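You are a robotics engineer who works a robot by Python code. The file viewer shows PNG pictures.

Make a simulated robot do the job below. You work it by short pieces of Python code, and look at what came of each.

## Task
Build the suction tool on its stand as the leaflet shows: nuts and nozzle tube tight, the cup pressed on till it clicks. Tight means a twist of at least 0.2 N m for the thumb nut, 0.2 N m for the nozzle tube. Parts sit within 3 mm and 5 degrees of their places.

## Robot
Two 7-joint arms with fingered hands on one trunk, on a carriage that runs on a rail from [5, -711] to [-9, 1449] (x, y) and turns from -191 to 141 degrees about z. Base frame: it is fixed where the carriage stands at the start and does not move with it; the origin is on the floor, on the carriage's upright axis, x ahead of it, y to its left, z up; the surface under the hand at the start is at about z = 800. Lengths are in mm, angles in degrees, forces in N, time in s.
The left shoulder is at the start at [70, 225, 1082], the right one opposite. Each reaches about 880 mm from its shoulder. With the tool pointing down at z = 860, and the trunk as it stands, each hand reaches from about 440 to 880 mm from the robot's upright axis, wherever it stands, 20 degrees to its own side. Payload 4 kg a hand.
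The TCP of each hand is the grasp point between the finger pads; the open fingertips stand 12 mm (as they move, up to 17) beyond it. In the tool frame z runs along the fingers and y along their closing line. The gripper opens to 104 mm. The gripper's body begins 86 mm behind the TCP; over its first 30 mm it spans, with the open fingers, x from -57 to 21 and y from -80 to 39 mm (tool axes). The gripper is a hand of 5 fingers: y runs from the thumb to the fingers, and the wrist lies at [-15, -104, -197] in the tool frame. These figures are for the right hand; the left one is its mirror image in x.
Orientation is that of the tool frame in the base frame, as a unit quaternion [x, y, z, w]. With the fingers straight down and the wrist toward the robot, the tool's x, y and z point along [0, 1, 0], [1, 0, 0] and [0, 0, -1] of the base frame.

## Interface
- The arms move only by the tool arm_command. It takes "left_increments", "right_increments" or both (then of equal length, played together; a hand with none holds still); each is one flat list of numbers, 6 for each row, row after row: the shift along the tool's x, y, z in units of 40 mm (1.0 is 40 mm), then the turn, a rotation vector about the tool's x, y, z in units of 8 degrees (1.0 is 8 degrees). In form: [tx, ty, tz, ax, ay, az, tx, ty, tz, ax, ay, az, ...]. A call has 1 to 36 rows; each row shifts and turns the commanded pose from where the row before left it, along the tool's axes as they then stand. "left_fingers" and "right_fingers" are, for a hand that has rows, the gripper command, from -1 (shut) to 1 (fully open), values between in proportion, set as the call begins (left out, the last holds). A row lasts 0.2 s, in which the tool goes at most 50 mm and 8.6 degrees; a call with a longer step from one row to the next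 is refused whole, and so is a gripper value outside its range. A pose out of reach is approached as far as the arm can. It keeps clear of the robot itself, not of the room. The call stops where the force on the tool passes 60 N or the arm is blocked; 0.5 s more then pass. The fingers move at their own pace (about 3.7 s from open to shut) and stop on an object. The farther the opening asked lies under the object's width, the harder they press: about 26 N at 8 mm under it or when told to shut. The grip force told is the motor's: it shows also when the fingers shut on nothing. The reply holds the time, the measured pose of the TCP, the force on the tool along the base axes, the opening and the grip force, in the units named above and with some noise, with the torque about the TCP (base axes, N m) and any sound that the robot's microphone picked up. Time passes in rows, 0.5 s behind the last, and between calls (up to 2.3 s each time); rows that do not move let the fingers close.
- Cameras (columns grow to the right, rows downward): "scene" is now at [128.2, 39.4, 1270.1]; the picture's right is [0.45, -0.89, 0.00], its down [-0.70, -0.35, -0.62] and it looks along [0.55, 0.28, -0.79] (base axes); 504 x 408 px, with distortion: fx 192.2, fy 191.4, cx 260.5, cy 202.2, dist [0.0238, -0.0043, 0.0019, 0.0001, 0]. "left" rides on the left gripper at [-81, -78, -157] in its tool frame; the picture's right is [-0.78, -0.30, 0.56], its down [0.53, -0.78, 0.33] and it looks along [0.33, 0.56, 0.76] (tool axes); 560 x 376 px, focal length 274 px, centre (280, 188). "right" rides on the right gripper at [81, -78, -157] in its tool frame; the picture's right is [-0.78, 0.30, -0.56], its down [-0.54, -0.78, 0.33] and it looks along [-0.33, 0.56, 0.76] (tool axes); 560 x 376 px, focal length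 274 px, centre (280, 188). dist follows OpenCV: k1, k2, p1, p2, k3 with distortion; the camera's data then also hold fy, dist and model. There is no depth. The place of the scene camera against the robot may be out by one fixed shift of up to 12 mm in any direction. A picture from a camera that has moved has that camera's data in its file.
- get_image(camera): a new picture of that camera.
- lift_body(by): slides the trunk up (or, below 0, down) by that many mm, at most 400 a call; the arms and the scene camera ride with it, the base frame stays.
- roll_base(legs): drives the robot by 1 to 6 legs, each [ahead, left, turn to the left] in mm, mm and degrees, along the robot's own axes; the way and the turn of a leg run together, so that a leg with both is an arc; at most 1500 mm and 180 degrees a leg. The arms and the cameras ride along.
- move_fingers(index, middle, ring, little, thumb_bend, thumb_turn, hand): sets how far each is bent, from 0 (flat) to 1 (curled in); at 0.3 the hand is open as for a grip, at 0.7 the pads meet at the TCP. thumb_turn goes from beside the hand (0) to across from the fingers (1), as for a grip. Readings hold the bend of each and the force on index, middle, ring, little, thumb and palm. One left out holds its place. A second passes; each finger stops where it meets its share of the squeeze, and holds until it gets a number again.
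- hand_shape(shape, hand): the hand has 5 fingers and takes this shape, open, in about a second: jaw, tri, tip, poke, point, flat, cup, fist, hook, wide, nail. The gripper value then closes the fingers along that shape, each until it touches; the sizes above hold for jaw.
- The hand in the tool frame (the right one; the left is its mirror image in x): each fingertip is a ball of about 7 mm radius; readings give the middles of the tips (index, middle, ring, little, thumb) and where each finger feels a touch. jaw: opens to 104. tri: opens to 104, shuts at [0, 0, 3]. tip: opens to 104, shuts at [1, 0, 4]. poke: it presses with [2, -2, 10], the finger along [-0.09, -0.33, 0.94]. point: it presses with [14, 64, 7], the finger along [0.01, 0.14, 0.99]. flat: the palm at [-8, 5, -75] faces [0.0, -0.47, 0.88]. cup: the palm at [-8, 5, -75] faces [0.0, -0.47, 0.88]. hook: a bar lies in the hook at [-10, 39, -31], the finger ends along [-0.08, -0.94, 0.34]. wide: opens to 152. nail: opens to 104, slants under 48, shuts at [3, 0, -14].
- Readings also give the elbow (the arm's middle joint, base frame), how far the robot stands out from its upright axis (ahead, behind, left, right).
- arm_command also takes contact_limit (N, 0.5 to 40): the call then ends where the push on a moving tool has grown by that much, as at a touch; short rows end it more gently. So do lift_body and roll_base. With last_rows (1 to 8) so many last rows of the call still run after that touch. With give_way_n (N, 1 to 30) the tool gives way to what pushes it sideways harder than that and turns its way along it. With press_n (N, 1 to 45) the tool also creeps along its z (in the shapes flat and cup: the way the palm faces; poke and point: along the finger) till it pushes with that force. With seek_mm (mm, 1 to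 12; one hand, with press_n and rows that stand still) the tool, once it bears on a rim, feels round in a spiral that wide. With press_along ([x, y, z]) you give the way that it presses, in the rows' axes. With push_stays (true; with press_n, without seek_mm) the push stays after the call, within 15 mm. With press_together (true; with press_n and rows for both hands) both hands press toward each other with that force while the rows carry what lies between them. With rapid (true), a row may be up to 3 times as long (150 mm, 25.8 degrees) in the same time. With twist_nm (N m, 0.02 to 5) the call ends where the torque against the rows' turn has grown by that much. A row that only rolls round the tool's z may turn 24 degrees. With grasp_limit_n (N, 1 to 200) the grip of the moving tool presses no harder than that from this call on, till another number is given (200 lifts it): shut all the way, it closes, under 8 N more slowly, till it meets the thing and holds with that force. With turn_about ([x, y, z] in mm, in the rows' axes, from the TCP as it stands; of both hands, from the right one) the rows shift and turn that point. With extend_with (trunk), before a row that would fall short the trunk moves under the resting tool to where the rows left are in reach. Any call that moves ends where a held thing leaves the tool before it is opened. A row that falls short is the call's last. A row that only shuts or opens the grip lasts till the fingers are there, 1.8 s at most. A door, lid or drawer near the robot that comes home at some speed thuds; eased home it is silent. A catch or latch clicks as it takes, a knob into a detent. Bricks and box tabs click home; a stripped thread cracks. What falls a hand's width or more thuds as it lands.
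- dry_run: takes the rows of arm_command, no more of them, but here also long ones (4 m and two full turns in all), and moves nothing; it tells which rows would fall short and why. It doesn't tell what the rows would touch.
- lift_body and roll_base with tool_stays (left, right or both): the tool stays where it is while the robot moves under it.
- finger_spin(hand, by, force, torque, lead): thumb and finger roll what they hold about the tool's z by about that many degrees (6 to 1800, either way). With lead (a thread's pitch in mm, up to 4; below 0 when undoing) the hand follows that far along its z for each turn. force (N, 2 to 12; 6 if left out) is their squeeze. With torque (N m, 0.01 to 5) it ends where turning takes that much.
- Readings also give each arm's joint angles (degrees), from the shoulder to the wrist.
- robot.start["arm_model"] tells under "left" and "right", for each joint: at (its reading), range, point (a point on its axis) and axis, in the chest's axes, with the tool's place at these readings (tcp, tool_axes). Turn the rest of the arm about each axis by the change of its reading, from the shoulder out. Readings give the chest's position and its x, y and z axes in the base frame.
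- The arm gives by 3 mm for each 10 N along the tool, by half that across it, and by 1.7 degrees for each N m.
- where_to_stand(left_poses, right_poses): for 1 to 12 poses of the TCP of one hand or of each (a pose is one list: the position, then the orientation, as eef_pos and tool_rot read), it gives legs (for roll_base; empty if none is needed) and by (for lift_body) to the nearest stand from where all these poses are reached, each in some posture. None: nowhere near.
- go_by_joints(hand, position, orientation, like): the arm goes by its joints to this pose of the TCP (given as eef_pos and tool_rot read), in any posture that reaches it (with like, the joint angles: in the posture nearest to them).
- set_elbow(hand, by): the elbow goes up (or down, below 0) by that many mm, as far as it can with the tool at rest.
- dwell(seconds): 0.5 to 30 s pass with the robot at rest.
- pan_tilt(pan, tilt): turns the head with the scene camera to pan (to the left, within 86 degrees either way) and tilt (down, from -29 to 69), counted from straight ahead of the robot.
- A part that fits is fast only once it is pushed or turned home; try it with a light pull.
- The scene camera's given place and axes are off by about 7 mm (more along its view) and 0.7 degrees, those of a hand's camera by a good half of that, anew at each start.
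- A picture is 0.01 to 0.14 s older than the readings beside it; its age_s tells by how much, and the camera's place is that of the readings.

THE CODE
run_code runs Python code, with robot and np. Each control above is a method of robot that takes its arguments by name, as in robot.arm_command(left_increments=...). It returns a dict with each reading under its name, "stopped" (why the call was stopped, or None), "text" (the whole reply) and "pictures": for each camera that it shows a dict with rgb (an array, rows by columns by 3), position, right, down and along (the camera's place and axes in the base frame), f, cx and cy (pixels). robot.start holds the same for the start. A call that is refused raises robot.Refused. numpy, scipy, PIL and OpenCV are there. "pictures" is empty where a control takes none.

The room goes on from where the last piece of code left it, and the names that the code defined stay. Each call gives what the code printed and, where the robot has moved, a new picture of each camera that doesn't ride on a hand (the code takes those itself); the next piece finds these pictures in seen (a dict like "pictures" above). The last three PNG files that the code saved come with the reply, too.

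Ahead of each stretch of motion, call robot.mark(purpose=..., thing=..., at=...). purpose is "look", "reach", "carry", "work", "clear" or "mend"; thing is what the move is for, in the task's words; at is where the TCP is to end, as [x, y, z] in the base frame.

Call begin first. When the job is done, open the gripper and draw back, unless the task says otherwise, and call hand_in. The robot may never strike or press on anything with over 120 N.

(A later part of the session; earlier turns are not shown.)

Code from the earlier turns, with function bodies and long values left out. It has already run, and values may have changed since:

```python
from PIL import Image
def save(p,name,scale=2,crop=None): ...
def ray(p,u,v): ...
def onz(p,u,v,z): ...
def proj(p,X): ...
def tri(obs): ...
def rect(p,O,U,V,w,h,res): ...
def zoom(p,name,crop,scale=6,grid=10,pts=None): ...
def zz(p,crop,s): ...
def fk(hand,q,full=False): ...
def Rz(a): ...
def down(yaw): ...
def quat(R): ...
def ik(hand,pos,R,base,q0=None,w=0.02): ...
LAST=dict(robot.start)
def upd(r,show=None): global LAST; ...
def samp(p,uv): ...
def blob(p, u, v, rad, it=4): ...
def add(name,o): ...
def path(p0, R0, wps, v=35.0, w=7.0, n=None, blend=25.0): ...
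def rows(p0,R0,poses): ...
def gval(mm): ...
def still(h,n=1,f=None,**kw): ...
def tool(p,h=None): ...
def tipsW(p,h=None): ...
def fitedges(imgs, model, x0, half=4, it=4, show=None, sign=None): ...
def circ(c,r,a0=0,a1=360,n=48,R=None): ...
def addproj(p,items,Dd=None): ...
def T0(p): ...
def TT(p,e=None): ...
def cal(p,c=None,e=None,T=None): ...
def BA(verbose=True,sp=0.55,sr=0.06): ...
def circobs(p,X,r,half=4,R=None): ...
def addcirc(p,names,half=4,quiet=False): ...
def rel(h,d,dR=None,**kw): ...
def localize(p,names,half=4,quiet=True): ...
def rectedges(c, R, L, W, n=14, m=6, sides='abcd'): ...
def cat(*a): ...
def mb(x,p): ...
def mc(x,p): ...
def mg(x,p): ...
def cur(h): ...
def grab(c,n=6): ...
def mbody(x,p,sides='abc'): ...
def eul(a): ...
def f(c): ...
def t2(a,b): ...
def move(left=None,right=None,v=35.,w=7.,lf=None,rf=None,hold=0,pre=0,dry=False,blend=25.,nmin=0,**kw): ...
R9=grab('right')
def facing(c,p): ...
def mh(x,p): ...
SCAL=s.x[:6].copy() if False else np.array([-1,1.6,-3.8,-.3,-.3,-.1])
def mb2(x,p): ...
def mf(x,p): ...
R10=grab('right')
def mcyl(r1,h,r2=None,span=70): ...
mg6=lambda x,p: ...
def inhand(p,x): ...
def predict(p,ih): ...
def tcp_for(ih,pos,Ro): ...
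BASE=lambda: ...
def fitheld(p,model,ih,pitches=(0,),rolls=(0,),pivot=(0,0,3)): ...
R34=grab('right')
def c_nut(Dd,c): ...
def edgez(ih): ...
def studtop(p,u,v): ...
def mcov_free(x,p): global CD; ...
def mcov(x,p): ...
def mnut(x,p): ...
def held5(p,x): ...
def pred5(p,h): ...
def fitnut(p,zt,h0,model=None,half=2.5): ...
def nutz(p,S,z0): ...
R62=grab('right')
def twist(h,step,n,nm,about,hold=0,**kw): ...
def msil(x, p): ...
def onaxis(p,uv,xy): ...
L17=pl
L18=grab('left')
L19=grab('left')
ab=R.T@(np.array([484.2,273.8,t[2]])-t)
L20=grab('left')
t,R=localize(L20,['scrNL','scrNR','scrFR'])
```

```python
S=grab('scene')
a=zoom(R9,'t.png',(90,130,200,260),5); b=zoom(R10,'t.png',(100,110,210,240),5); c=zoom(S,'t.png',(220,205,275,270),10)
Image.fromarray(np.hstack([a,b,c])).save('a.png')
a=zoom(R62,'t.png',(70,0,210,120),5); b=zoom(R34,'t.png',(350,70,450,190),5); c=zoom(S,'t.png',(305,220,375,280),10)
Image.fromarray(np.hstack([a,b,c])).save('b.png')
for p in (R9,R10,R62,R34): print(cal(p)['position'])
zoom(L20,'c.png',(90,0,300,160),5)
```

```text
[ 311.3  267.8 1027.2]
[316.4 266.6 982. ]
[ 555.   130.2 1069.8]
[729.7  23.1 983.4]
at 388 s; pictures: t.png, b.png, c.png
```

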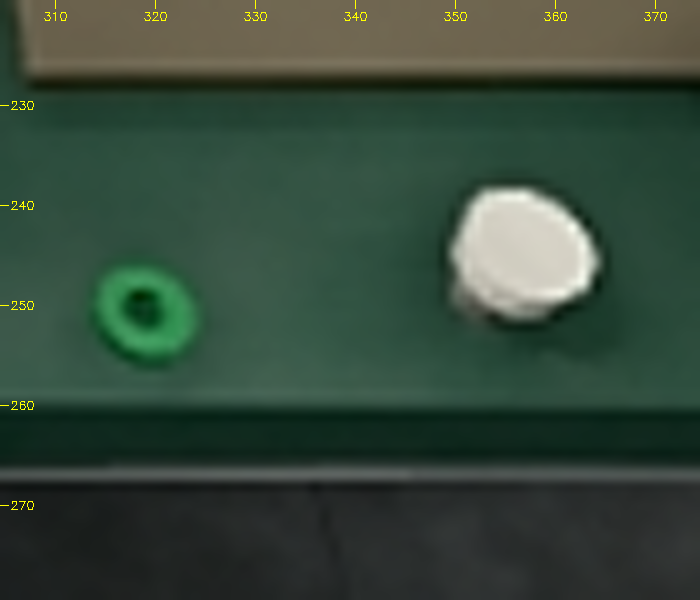

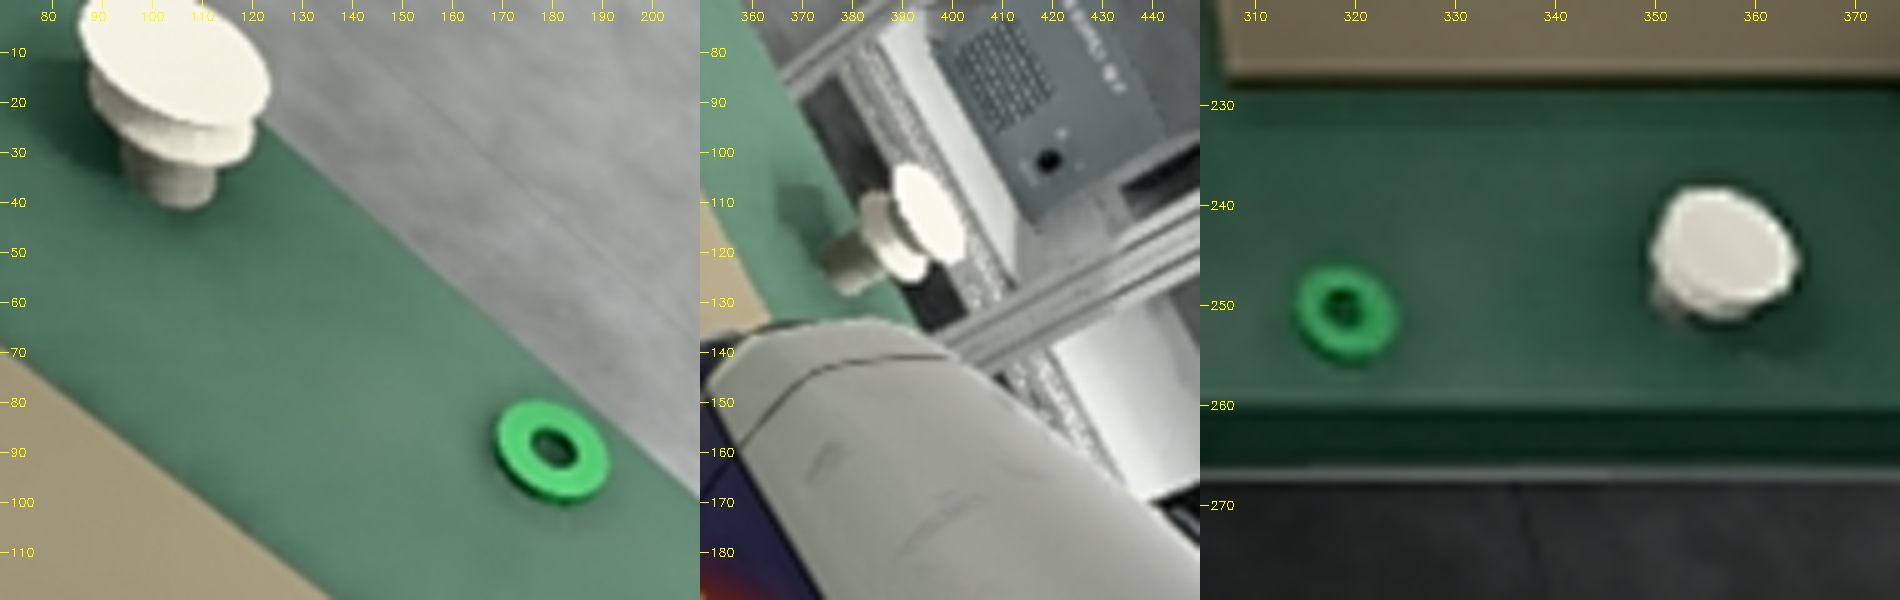

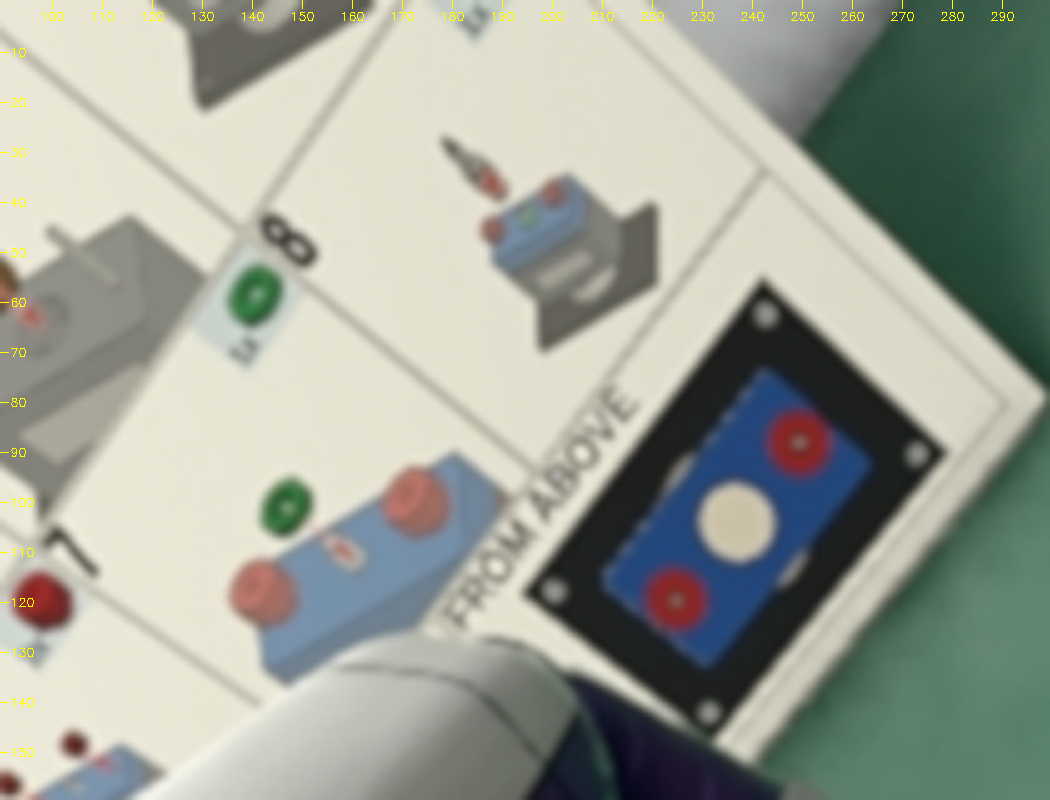

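```python
R68=grab('right')
def mring(x,p): # cx,cy,ztop,ro,ri
    c=np.array([x[0],x[1],x[2]]); return cat(circ(c,x[3]),circ(c,x[4]))
print(tri([(cal(R62),180,90),(cal(R68),193,367),(cal(S,SCAL),319,250.5)]))
print(fitedges([cal(R62),cal(R68),cal(S,SCAL)],mring,[338.5,67,804,12.5,5.5],3,5))
print(fitedges([cal(R62),cal(R68)],mring,[338.5,67,804,12.5,5.5],3,5))
a=zoom(R9,'t.png',(90,130,200,260),5); b=zoom(R10,'t.png',(100,110,210,240),5); c=zoom(S,'t.png',(220,205,275,270),10)
zoom(R62,'b.png',(160,72,200,108),20)
zoom(R68,'c.png',(170,345,220,376),20)
Image.fromarray(np.hstack([a,b,c])).save('a.png')
```

```text
(array([338.2,  65.9, 804.4]), [1.3, 1.3, 0.0])
(array([337.4,  66.8, 805.6,  12.1,   5.2]), 0.2, 237)
(array([335.7,  66.2, 803.2,  12.4,   5.4]), 0.19, 151)
at 388 s; pictures: b.png, c.png, a.png
```

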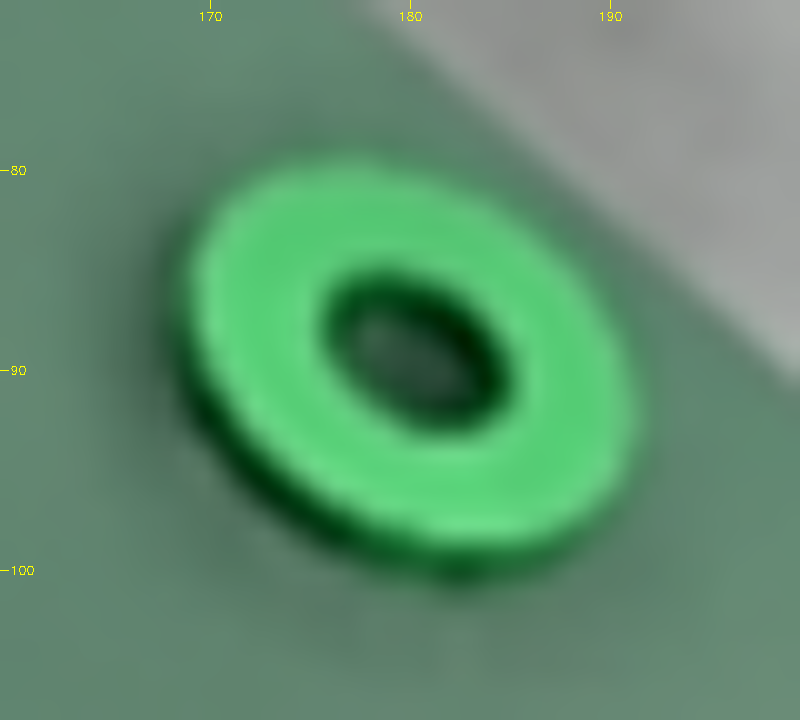

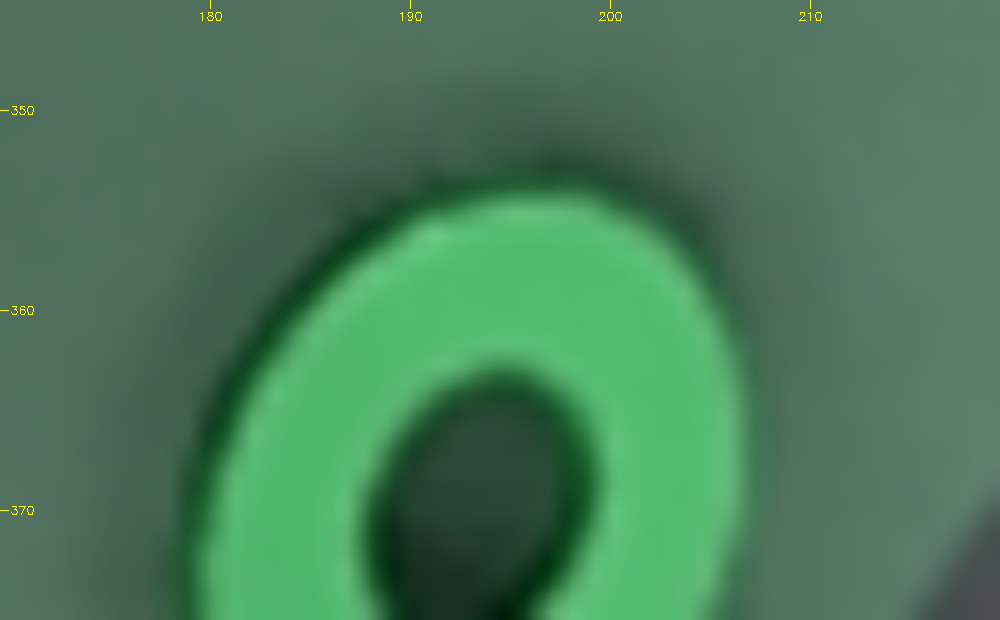

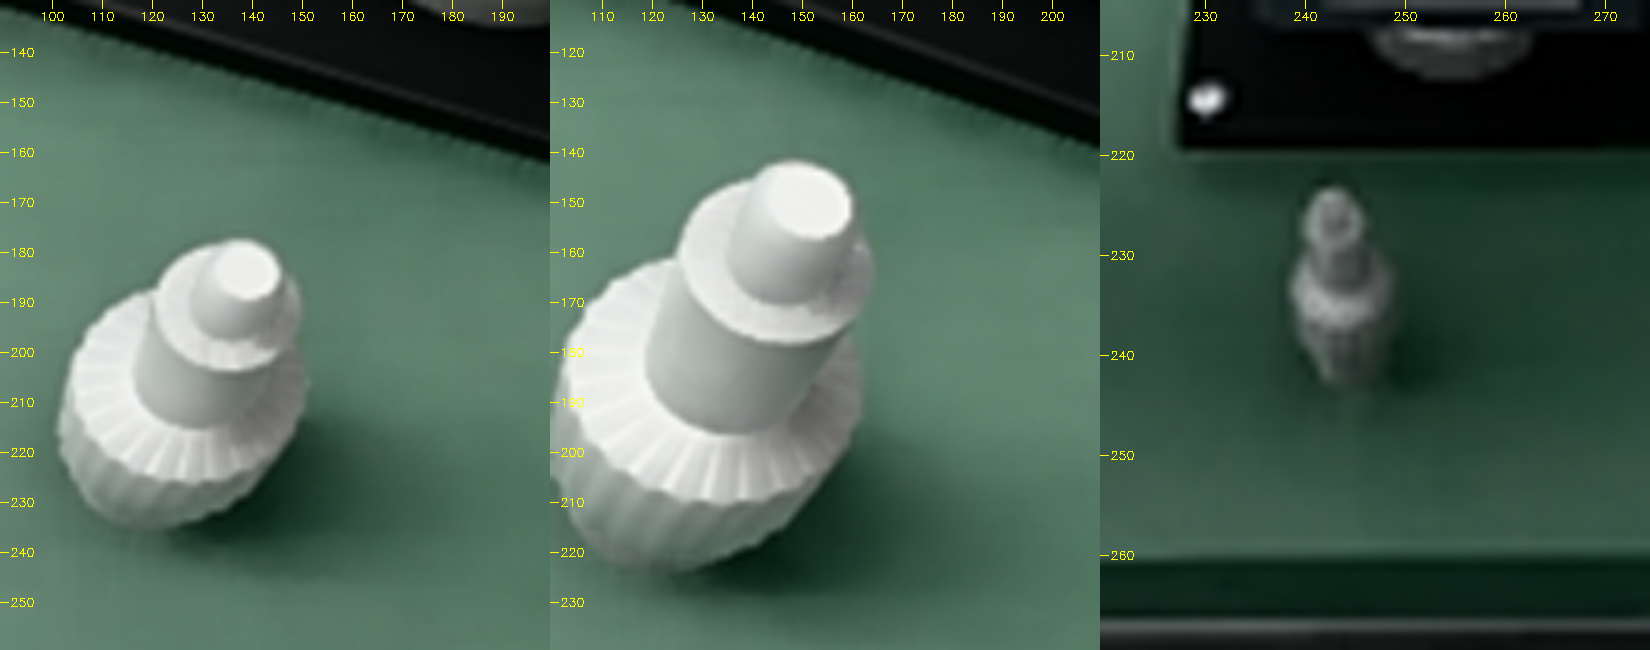

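```python
SEAL=np.array([336.5,66.3,804.2])
def mc(x,p): return circ(np.array(x[:3]),x[3])
X,e=tri([(cal(R9),139,183.3),(cal(R10),151,149.5),(cal(S,SCAL),242.7,224.8)]); print(X,e)
for nm,uv9,uv10 in (('tip',(139,183.3),(151,149.5)),('shoulder',(135.3,190.5),(145,161.5)),('collar top',(127.7,206),(132.5,185))):
    print(nm,onaxis(R9,uv9,X[:2]),onaxis(R10,uv10,X[:2]))
for uv in ((242.8,227),(243.6,233),(244.2,240)): print(onaxis(S,uv,X[:2]))
for yaw in (-50,-60,-70,-80):
    print(yaw,end=' '); move(right=[(SEAL+[0,0,40],down(yaw)),(SEAL+[0,0,-12],down(yaw))],dry=True)
    print(ik('right',SEAL+[0,0,-8],down(yaw),BASE(),LAST['right_joint angles']))
print([j['range'] for j in robot.start['arm_model']['right']['joints']] if 'joints' in robot.start['arm_model']['right'] else robot.start['arm_model']['right'].keys())
for yaw in (0,15,30,45):
    print(yaw,ik('left',np.array([371,259,860.]),down(yaw),BASE(),LAST['left_joint angles']))
for yaw in (-30,-15,0):
    print('Lseal',yaw,ik('left',SEAL+[0,0,-8],down(yaw),BASE(),LAST['left_joint angles']))
```

```text
[368.7 258.1 882.6] [0.3, 0.4, 0.6]
tip [368.7 258.2 883.5] [368.6 257.8 883. ]
shoulder [368.7 258.3 872.2] [368.7 257.9 871.6]
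collar top [368.8 258.5 842.6] [368.7 258.3 842.4]
[369.3 254.8 879.6]
[369.3 254.9 850.6]
[369.1 255.9 813.3]
-50 7 rows; every row is in reach
(array([ 107.9,   16.4, -127.9,  141. , -109.3,   93.1,   -5.9]), np.float64(0.11754233495406827), np.float64(3.0103379845127165))
-60 7 rows; every row is in reach
(array([ 108.3,   14.9, -127.1,  137.7, -101.9,   92.5,    0.2]), np.float64(0.0771988385319475), np.float64(6.267751690329618))
-70 7 rows; every row is in reach
(array([ 108.2,   14.4, -126.3,  134.4,  -95.2,   92.2,    5.6]), np.float64(0.048665847885039366), np.float64(9.59623261495176))
-80 7 rows; every row is in reach
(array([ 107.7,   14.5, -125.4,  131.1,  -89.3,   92.1,   10.6]), np.float64(0.02983303824918648), np.float64(12.902047067720332))
dict_keys(['at', 'range', 'point', 'axis', 'slides', 'tcp', 'tool_axes'])
0 (array([ 107.4,   22.7, -111.3,  141.2,   56.4,  -87.4,  123.1]), np.float64(0.11573070470074001), np.float64(2.777062331999616))
15 (array([ 112.3,   15.1, -113.8,  137.8,   66.3,  -89.7,  139.5]), np.float64(0.08415812708413437), np.float64(6.215117585522506))
30 (array([ 115.4,    9.2, -115. ,  133.2,   77. ,  -90.7,  152.4]), np.float64(0.0679743827965601), np.float64(10.791557027708166))
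45 (array([ 119.2,    4.1, -117.4,  127.9,   88.4,  -88.8,  162.7]), np.float64(0.07753571400188002), np.float64(9.298464039563669))
Lseal -30 (array([  83.6,   -1.3, -103.2,  119.2,   40.9,  -85. ,   96.9]), np.float64(0.016973875333910912), np.float64(21.687475839586497))
Lseal -15 (array([  88.3,   -7.6, -106. ,  116.4,   47.1,  -91.2,  114.3]), np.float64(0.034918237378707036), np.float64(15.446069534874042))
Lseal 0 (array([  91. ,  -13. , -107. ,  112. ,   55. ,  -96.7,  128.7]), np.float64(0.06254078908882535), np.float64(9.996323083865947))
at 388 s; pictures: scene
```

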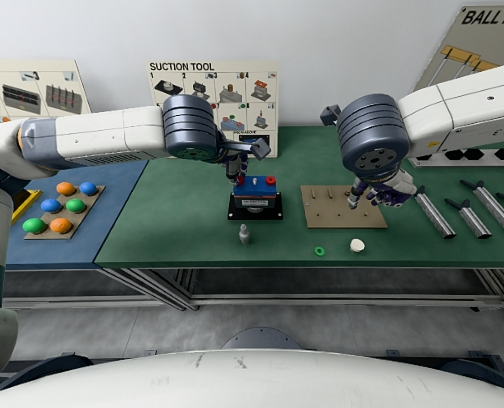

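```python
NOZ=np.array([368.7,258.1,800.7])
robot.mark(purpose='clear',thing='thumb nut',at=[484.5,275,942])
move(left=[(np.array([484.5,275.,942.]),down(-14))],v=25,lf=36,pre=1)
robot.mark(purpose='reach',thing='green seal',at=[334,65.5,812])
upd(robot.hand_shape(shape='nail',hand='right'),'right')
Rs=down(-65)
tgt=np.r_[SEAL[:2],815.]-Rs@np.array([3,0,0])
move(left=[(np.array([470,340,958.]),down(-4)),(np.array([425,530,958.]),down(25))],right=[(tgt+[15,-15,75],Rs),(tgt+[0,0,25],Rs)],v=30,rf=36,hold=0)
R69=grab('right'); save(R69,'a.png',2); print(tipsW(R69))
```

```text
t 390.3 stopped: None
  * left joints allow a turn about the tool's z of [220.0, -140.0]
  left pos [484.6, 272.4, 942.5] ypr [-14.7    0.07  -0.09] F [0.2, -1.0, -1.1] T [-0.01, -0.04, 0.02] open 36.8 grip 0.1
    ff [0.1, 0.0, 0.1, 0.1, 0.0, 0.0] tips [[-7.9, 24.5, 4.5], [8.5, 26.0, 4.0], [25.2, -7.9, -54.9], [36.2, -7.9, -62.3], [-1.8, -26.3, 3.3]] q [91.4, 37.7, -80.7, 123.9, 61.5, -85.8, 71.2]
t 391.2 stopped: None
  right pos [396.4, -10.6, 933.8] ypr [-69.49   0.09   0.13] F [-0.1, 0.3, -0.5] T [0.0, -0.01, -0.01] open 93.9 grip 0.0
    ff [0.0, 0.1, 0.0, 0.0, 0.0, 0.0] tips [[1.1, 58.1, 2.9], [-9.3, -5.4, -42.5], [-24.9, -6.4, -55.0], [-36.3, -7.9, -61.4], [0.2, -58.8, 2.2]] q [127.1, 39.4, -119.5, 133.6, -88.0, 101.7, -26.1]
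t 393.8 stopped: None
  * left joints allow a turn about the tool's z of [240.0, -90.0]
  * right joints allow a turn about the tool's z of [210.0, -10.0]
  left pos [423.2, 532.1, 959.0] ypr [25.07  0.1  -0.06] F [0.0, 0.2, 0.8] T [0.02, 0.0, -0.02] open 36.8 grip 0.2
    ff [0.0, 0.0, 0.0, 0.1, 0.1, 0.1] tips [[-7.9, 24.5, 4.5], [8.5, 26.0, 4.0], [25.2, -7.9, -54.9], [36.2, -7.9, -62.3], [-1.8, -26.3, 3.3]] q [91.7, 78.7, -74.9, 138.9, 65.9, -96.6, 81.2]
  right pos [335.1, 64.5, 840.7] ypr [-65.04  -0.14   0.09] F [1.4, 0.4, -0.5] T [-0.01, 0.02, 0.0] open 36.6 grip 0.1
    ff [0.1, 0.0, 0.1, 0.0, 0.1, 0.0] tips [[2.3, 24.8, -13.4], [-9.1, -3.8, -46.7], [-24.9, -6.4, -55.0], [-36.3, -7.9, -61.4], [2.4, -25.6, -15.8]] q [112.3, 18.8, -120.2, 138.6, -92.6, 96.6, -0.5]
[[347.6  43.  854.2]
 [325.1  64.2 887.4]
 [309.7  59.9 895.6]
 [298.7  56.4 902. ]
 [326.4  88.7 856.4]]
at 394 s; pictures: scene, a.png
```

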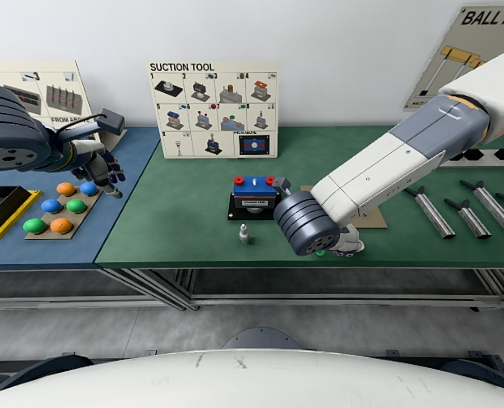

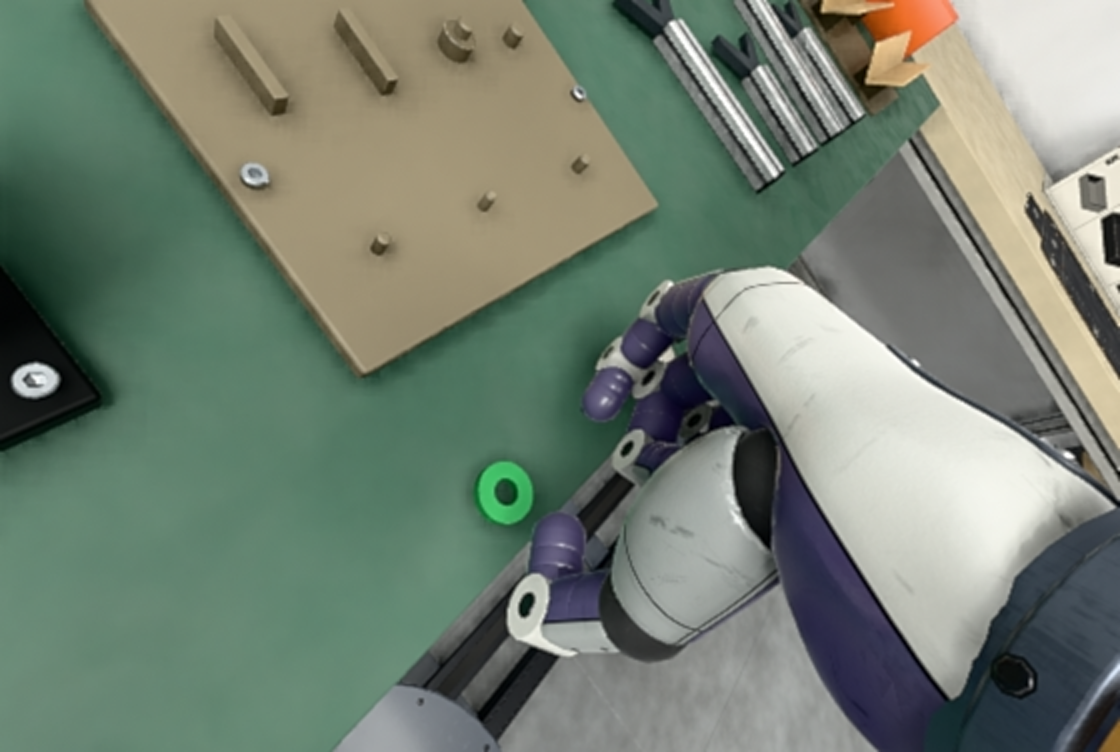

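```python
print(fitedges([cal(R69),cal(R68),cal(R62)],mring,[336.5,66.3,804,12.3,5.3],3,5))
def mring2(x,p): return mring([x[0],x[1],804.0,x[2],x[3]],p)
print(fitedges([cal(R69)],mring2,[336.5,66.3,12.3,5.3],3,5), TT(R69)[0])
zoom(R69,'a.png',(230,222,276,270),16)
print(R69['r']['right_fingertips'], LAST['right_bend'])
```

```text
(array([337. ,  65.9, 806.1,  12.1,   5.3]), 0.1, 242)
(array([336.5,  64.7,  12.3,   5.3]), 0.1, 96) [335.7  64.4 841.6]
[[2.3, 24.8, -13.4], [-9.1, -3.8, -46.7], [-24.9, -6.4, -55.0], [-36.3, -7.9, -61.4], [2.4, -25.6, -15.8]] [0.67, 0.93, 0.95, 0.96, 0.46, 1.0]
at 394 s; pictures: a.png
```

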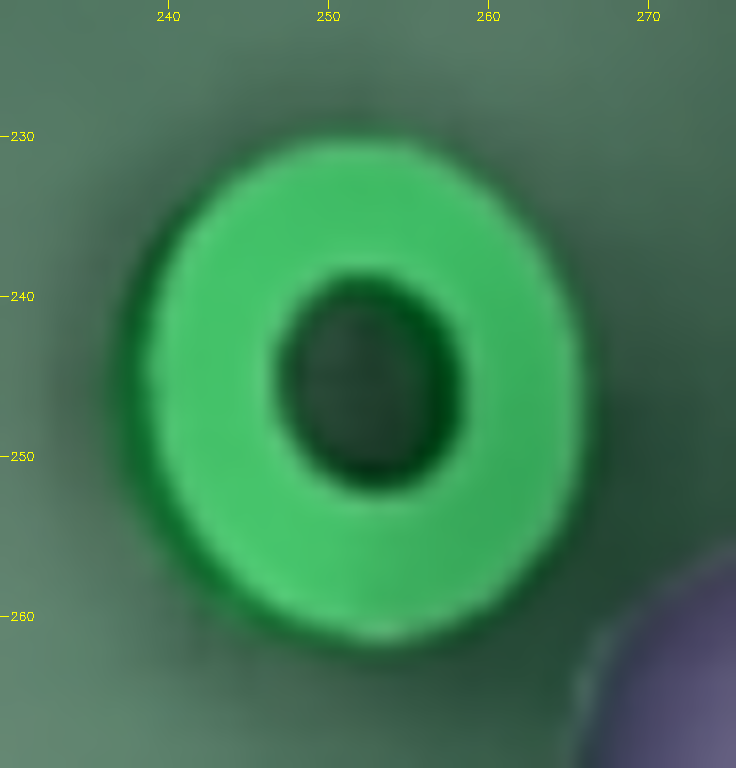

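```python
SEAL=np.array([336.8,65.3,805.0])
tgt=np.r_[SEAL[:2],799.5]-Rs@np.array([2.6,-0.3,0])
robot.mark(purpose='reach',thing='green seal',at=[float(v) for v in tgt])
move(right=[(tgt,Rs)],v=16)
R70=grab('right'); print(tipsW(R70))
def mring2(x,p): return mring([x[0],x[1],805.0,x[2],x[3]],p)
x=fitedges([cal(R70)],mring2,[336.8,65.3,12.3,5.3],3,5); t,R=TT(R70); print(x,t,R.T@(np.r_[x[0][:2],805]-t))
x=fitedges([cal(R70),cal(R69),cal(R68),cal(R62)],mring,[336.5,66.3,805,12.3,5.3],3,5);print(x)
zoom(R70,'a.png',(200,140,380,340),5)
```

```text
t 395.0 stopped: None
  * right joints allow a turn about the tool's z of [210.0, -20.0]
  right pos [334.8, 64.0, 796.8] ypr [-65.04  -0.14   0.09] F [0.8, -0.9, -0.4] T [0.02, -0.01, 0.0] open 36.6 grip 0.1
    ff [0.0, 0.0, 0.1, 0.0, 0.0, 0.1] tips [[2.3, 24.8, -13.4], [-9.1, -3.8, -46.7], [-24.9, -6.4, -55.0], [-36.3, -7.9, -61.4], [2.4, -25.6, -15.8]] q [107.2, 16.2, -125.5, 137.0, -99.1, 94.3, 3.1]
[[347.3  42.5 810.3]
 [324.8  63.7 843.5]
 [309.4  59.4 851.7]
 [298.4  55.9 858.1]
 [326.1  88.2 812.5]]
(array([336.8,  65.9,  12.3,   5.4]), 0.09, 96) [334.1  64.2 797.6] [ 3.1 -0.4 -7.4]
(array([336.8,  65.9, 805.2,  12.2,   5.3]), 0.2, 346)
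at 395 s; pictures: scene, a.png
```

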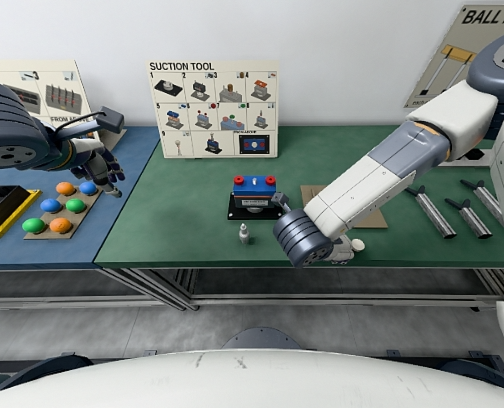

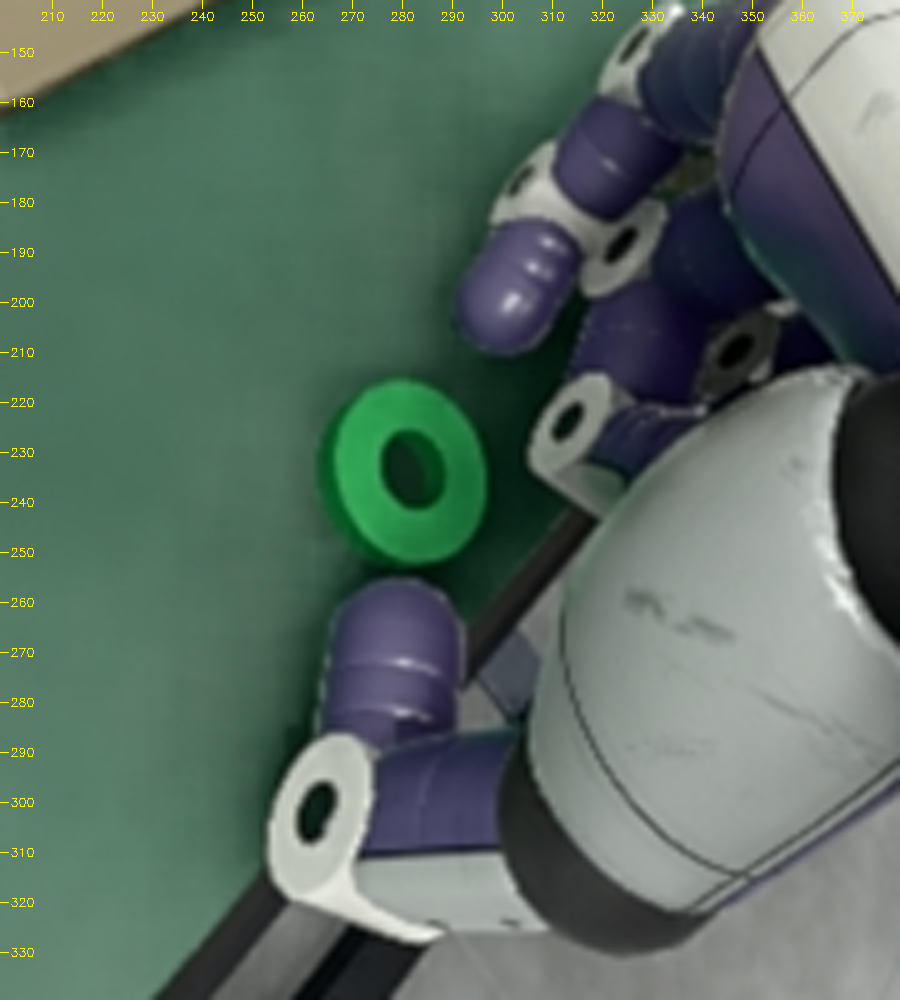

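```python
still('right',3,press_n=3)
still('right',4,f=0,press_n=3,grasp_limit_n=5)
R71=grab('right'); print(tipsW(R71)); zoom(R71,'a.png',(200,140,380,340),5)
```

```text
t 395.8 stopped: None
  * left_mean force [-0.05, 0.27, 0.02]
  * right_mean force [-0.06, 0.0, -0.01]
  * right joints allow a turn about the tool's z of [210.0, -20.0]
  right pos [333.8, 62.7, 794.8] ypr [-65.04  -0.14   0.09] F [0.4, 0.1, 0.2] T [0.0, 0.0, -0.01] open 36.6 grip 0.1
    ff [0.0, 0.0, 0.0, 0.1, 0.0, 0.0] tips [[2.3, 24.8, -13.4], [-9.1, -3.8, -46.7], [-24.9, -6.4, -55.0], [-36.3, -7.9, -61.4], [2.4, -25.6, -15.8]] q [106.9, 16.0, -125.8, 136.9, -99.5, 94.2, 3.2]
t 398.2 stopped: None
  * left_mean force [-0.15, -0.08, 0.07]
  * right_mean force [0.07, 0.27, 2.49]
  * right_touch [[1.7, 9.8, -8.9], None, None, None, [0.9, -12.7, -9.2]]
  * right joints allow a turn about the tool's z of [210.0, -20.0]
  right pos [333.8, 63.0, 795.0] ypr [-65.04  -0.14   0.09] F [-0.2, 0.7, 2.8] T [-0.01, 0.01, 0.04] open 18.2 grip 4.7
    ff [6.0, 0.1, 0.0, 0.0, 6.4, 0.0] tips [[3.5, 15.4, -14.6], [-9.5, -2.8, -57.7], [-24.4, -5.8, -64.4], [-36.0, -5.8, -68.7], [1.5, -17.9, -14.6]] q [106.9, 16.0, -125.8, 136.9, -99.5, 94.2, 3.2]
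[[343.4  50.5 809.6]
 [323.9  61.6 852.7]
 [309.1  58.1 859.3]
 [298.6  53.2 863.6]
 [327.6  79.9 809.6]]
at 398 s; pictures: scene, a.png
```

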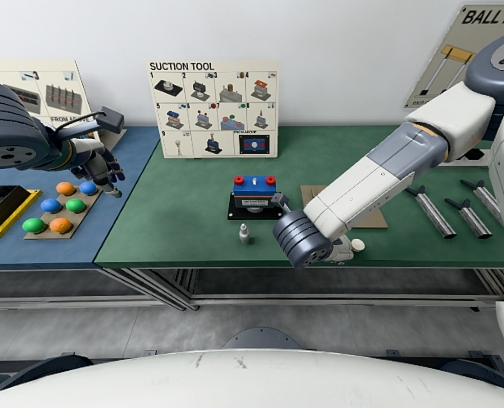

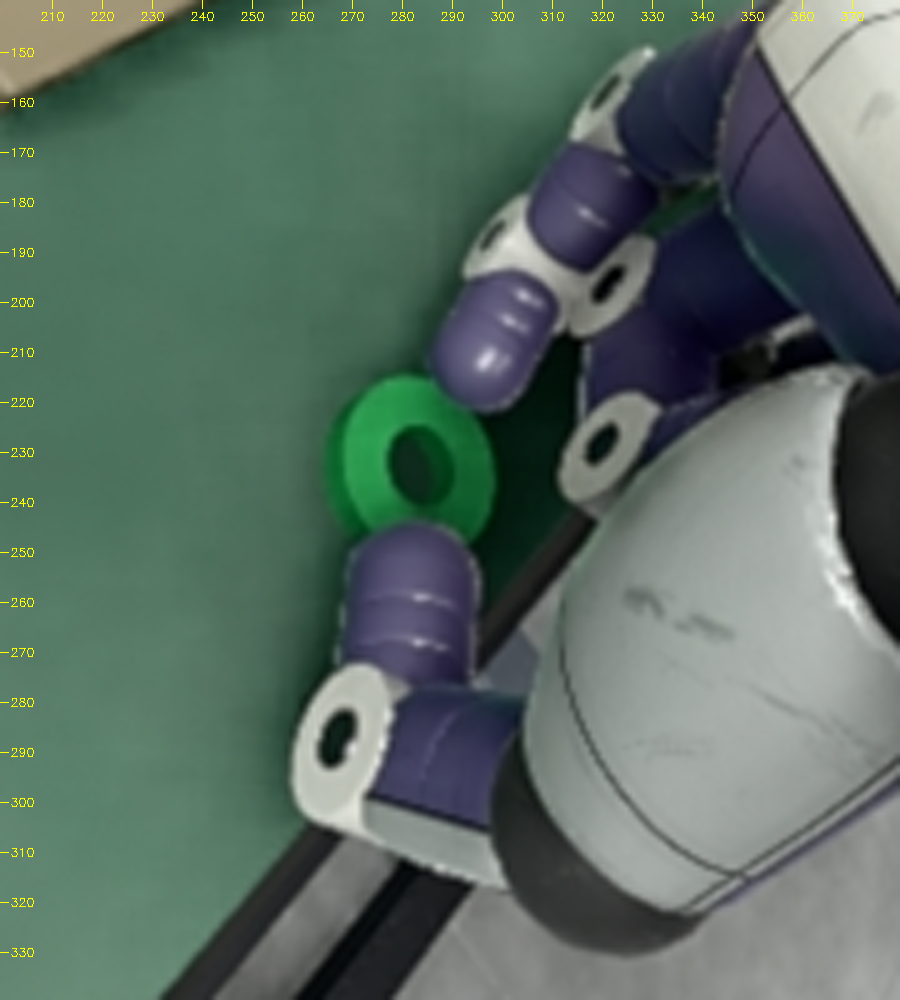

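```python
robot.mark(purpose='carry',thing='green seal',at=[484.5,229.5,905])
upd(robot.arm_command(right_increments=[0,0,-0.2,0,0,0]*4),'right')
R72=grab('right'); print(tipsW(R72)); zoom(R72,'a.png',(200,140,380,340),5)
```

```text
t 399.4 stopped: None
  * right_touch [[2.1, 10.3, -9.1], None, None, None, [1.1, -12.4, -7.7]]
  * right joints allow a turn about the tool's z of [210.0, -10.0]
  right pos [335.1, 62.1, 825.6] ypr [-65.04   0.19  -0.31] F [0.0, -0.2, 0.5] T [-0.02, 0.0, -0.01] open 18.0 grip 4.5
    ff [5.2, 0.1, 0.0, 0.1, 5.4, 0.0] tips [[3.5, 15.4, -14.6], [-9.5, -2.8, -57.7], [-24.4, -5.8, -64.4], [-36.0, -5.8, -68.7], [1.5, -17.9, -14.6]] q [111.0, 18.4, -122.1, 138.2, -94.5, 95.5, 0.0]
[[344.9  49.6 840.1]
 [325.7  60.6 883.4]
 [310.9  57.  890.2]
 [300.4  52.1 894.5]
 [329.   79.  840.2]]
at 399 s; pictures: scene, a.png
```

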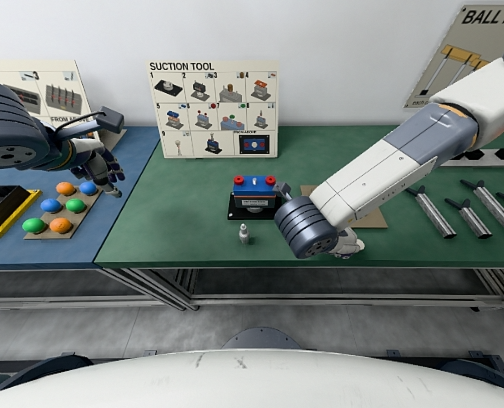

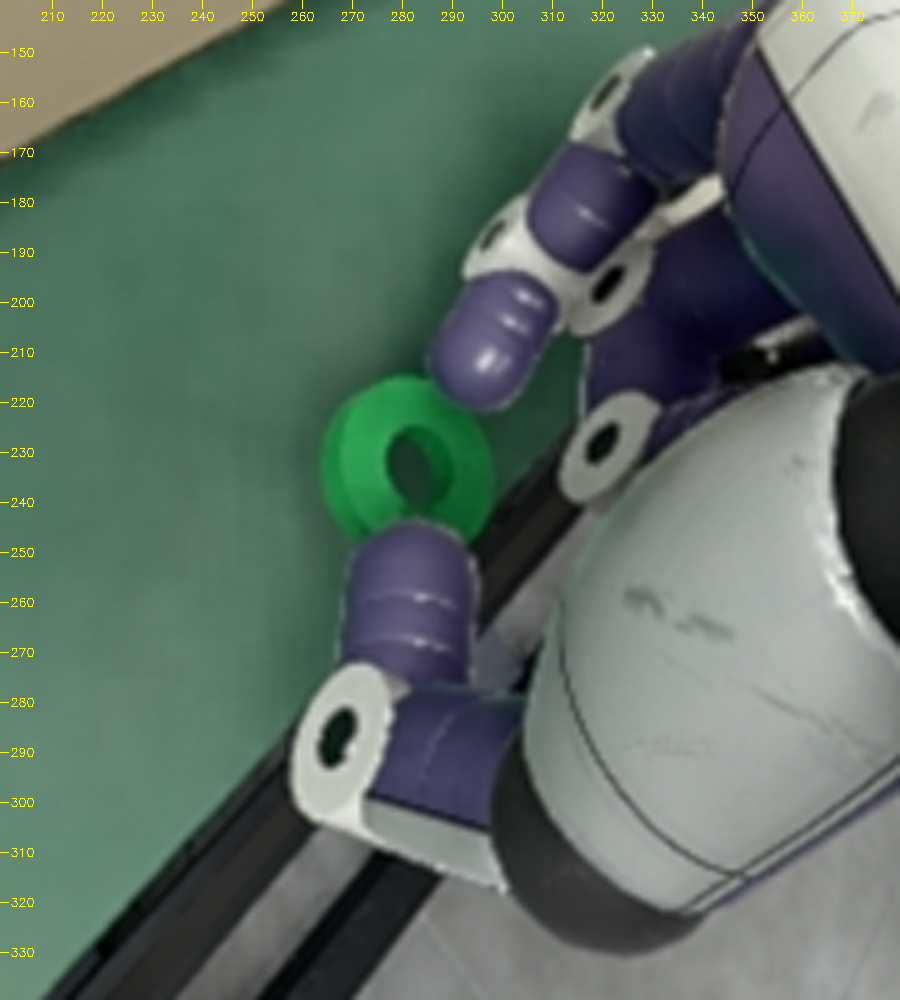

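```python
def sealfit(p,x0=(3.2,0,-10.3,0,0),fixz=None,name=None):
    t,R=TT(p)
    def m(x,q):
        c=np.array([x[0],x[1],x[2] if fixz is None else fixz]); Rr=eul([0,x[3],x[4]])
        P,T=cat(circ(c,12.25,-50,80,30,R=Rr),circ(c,12.25,140,215,20,R=Rr),circ(c,5.33,R=Rr))
        return P@R.T+t,T@R.T
    r=fitedges([cal(p)],m,list(x0),2,5)
    if name: zoom(cal(p),name,(255,205,310,260),16,pts=m(r[0],p)[0])
    return r
print(sealfit(R70,(3.1,-.4,-7.4,0,0)))
print(sealfit(R71)); print(sealfit(R72,name='a.png')); print(sealfit(R72,fixz=-10.3));print(sealfit(R71,fixz=-10.3),TT(R71)[0])
# stud
def mstud(x,p):
    c=np.array(x[:3]); return circ(c,x[3])
print(fitedges([cal(L17),cal(L18),cal(L20)],mstud,[484.5,232.4,916.3,4],2,5))
zoom(cal(L18),'b.png',(315,190,360,235),18,pts=circ(np.array([484.5,232.4,901.6]),5)[0])
```

```text
(array([ 2.9, -0.2, -7. , -0.4, -0.2]), 0.09, 98)
(array([ 3.2, -0.3, -9.3, -0.1, -0.7]), 0.1, 96)
(array([ 3.6, -0.6, -9.7, -1.3,  0.5]), 0.1, 91)
(array([  4. ,  -1. , -10.3,  -0.9,   0.8]), 0.1, 91)
(array([  3.8,  -0.9, -10.3,   0.6,  -0.5]), 0.1, 96) [334.3  63.  795.5]
(array([483.7, 231.9, 919.6,   4.2]), 0.27, 130)
at 399 s; pictures: a.png, b.png
```

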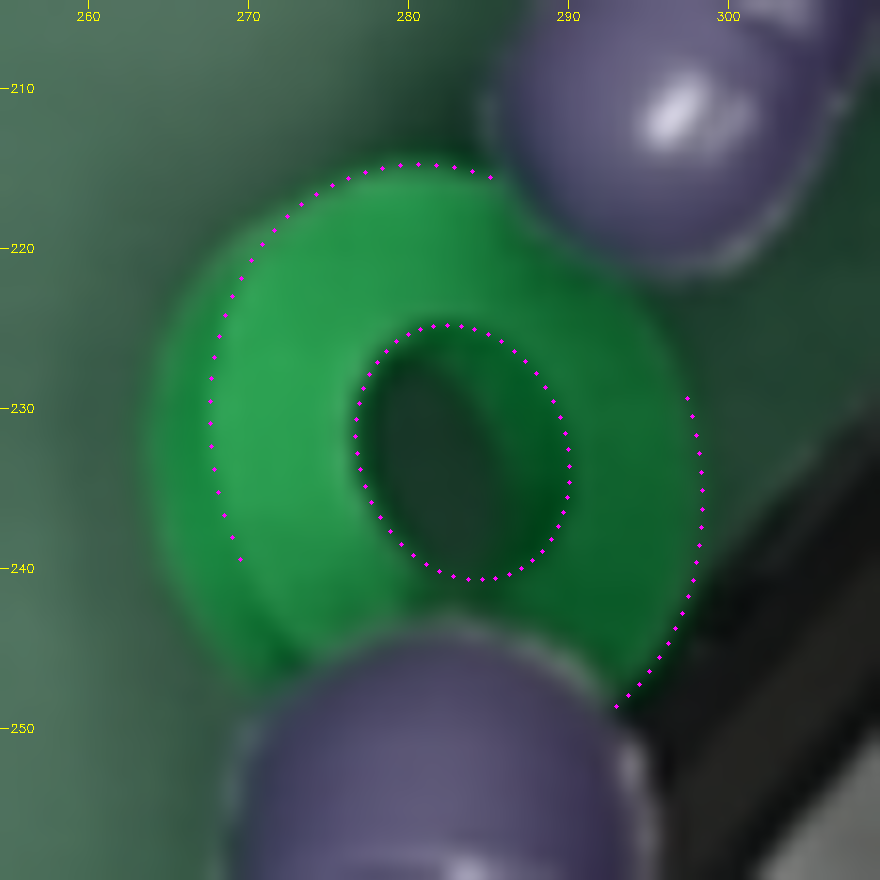

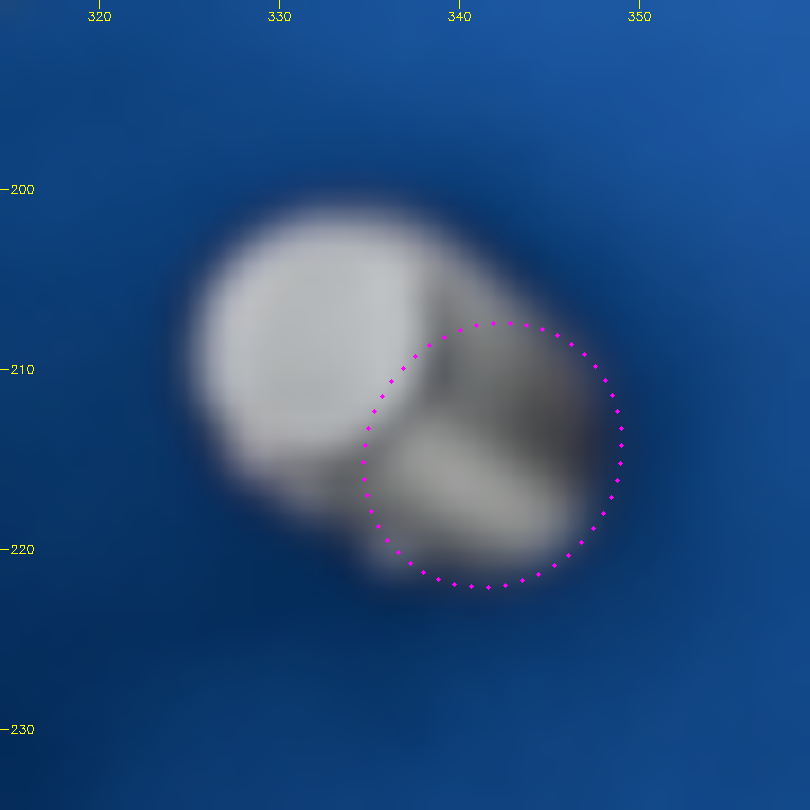

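```python
SH=np.array([3.4,-0.45,-9.5])
STUD=np.array([484.4,232.5,916.5])
Rp=down(-8)
tgt=STUD+[0,0,4+6]-Rp@SH; print(tgt)
robot.mark(purpose='carry',thing='green seal',at=[float(tgt[0]),float(tgt[1]),898.])
move(right=[(np.array([365,100,905.]),down(-52)),(tgt+[-25,-25,24],down(-14)),(tgt,Rp)],v=26,w=6)
R73=grab('right'); save(R73,'a.png',2)
print(sealfit(R73,tuple(SH)+(0,0),name='b.png'))
```

```text
[484.4 229.1 917. ]
t 402.4 stopped: None
  * right_touch [[1.9, 10.4, -7.8], None, None, None, [1.4, -13.5, -8.0]]
  * right joints allow a turn about the tool's z of [290.0, -70.0]
  right pos [482.3, 230.3, 917.3] ypr [-8.11 -0.17 -0.15] F [0.8, 0.4, -0.5] T [0.01, 0.02, -0.01] open 18.0 grip 4.9
    ff [5.3, 0.0, 0.0, 0.1, 5.2, 0.0] tips [[3.5, 15.4, -14.6], [-9.5, -2.8, -57.7], [-24.4, -5.8, -64.4], [-36.0, -5.8, -68.7], [1.5, -17.9, -14.6]] q [115.9, 12.8, -109.5, 114.1, -108.0, 79.6, -68.4]
(array([ 3.6, -0.4, -9.1, -2.4,  2. ]), 0.1, 97)
at 402 s; pictures: scene, a.png, b.png
```

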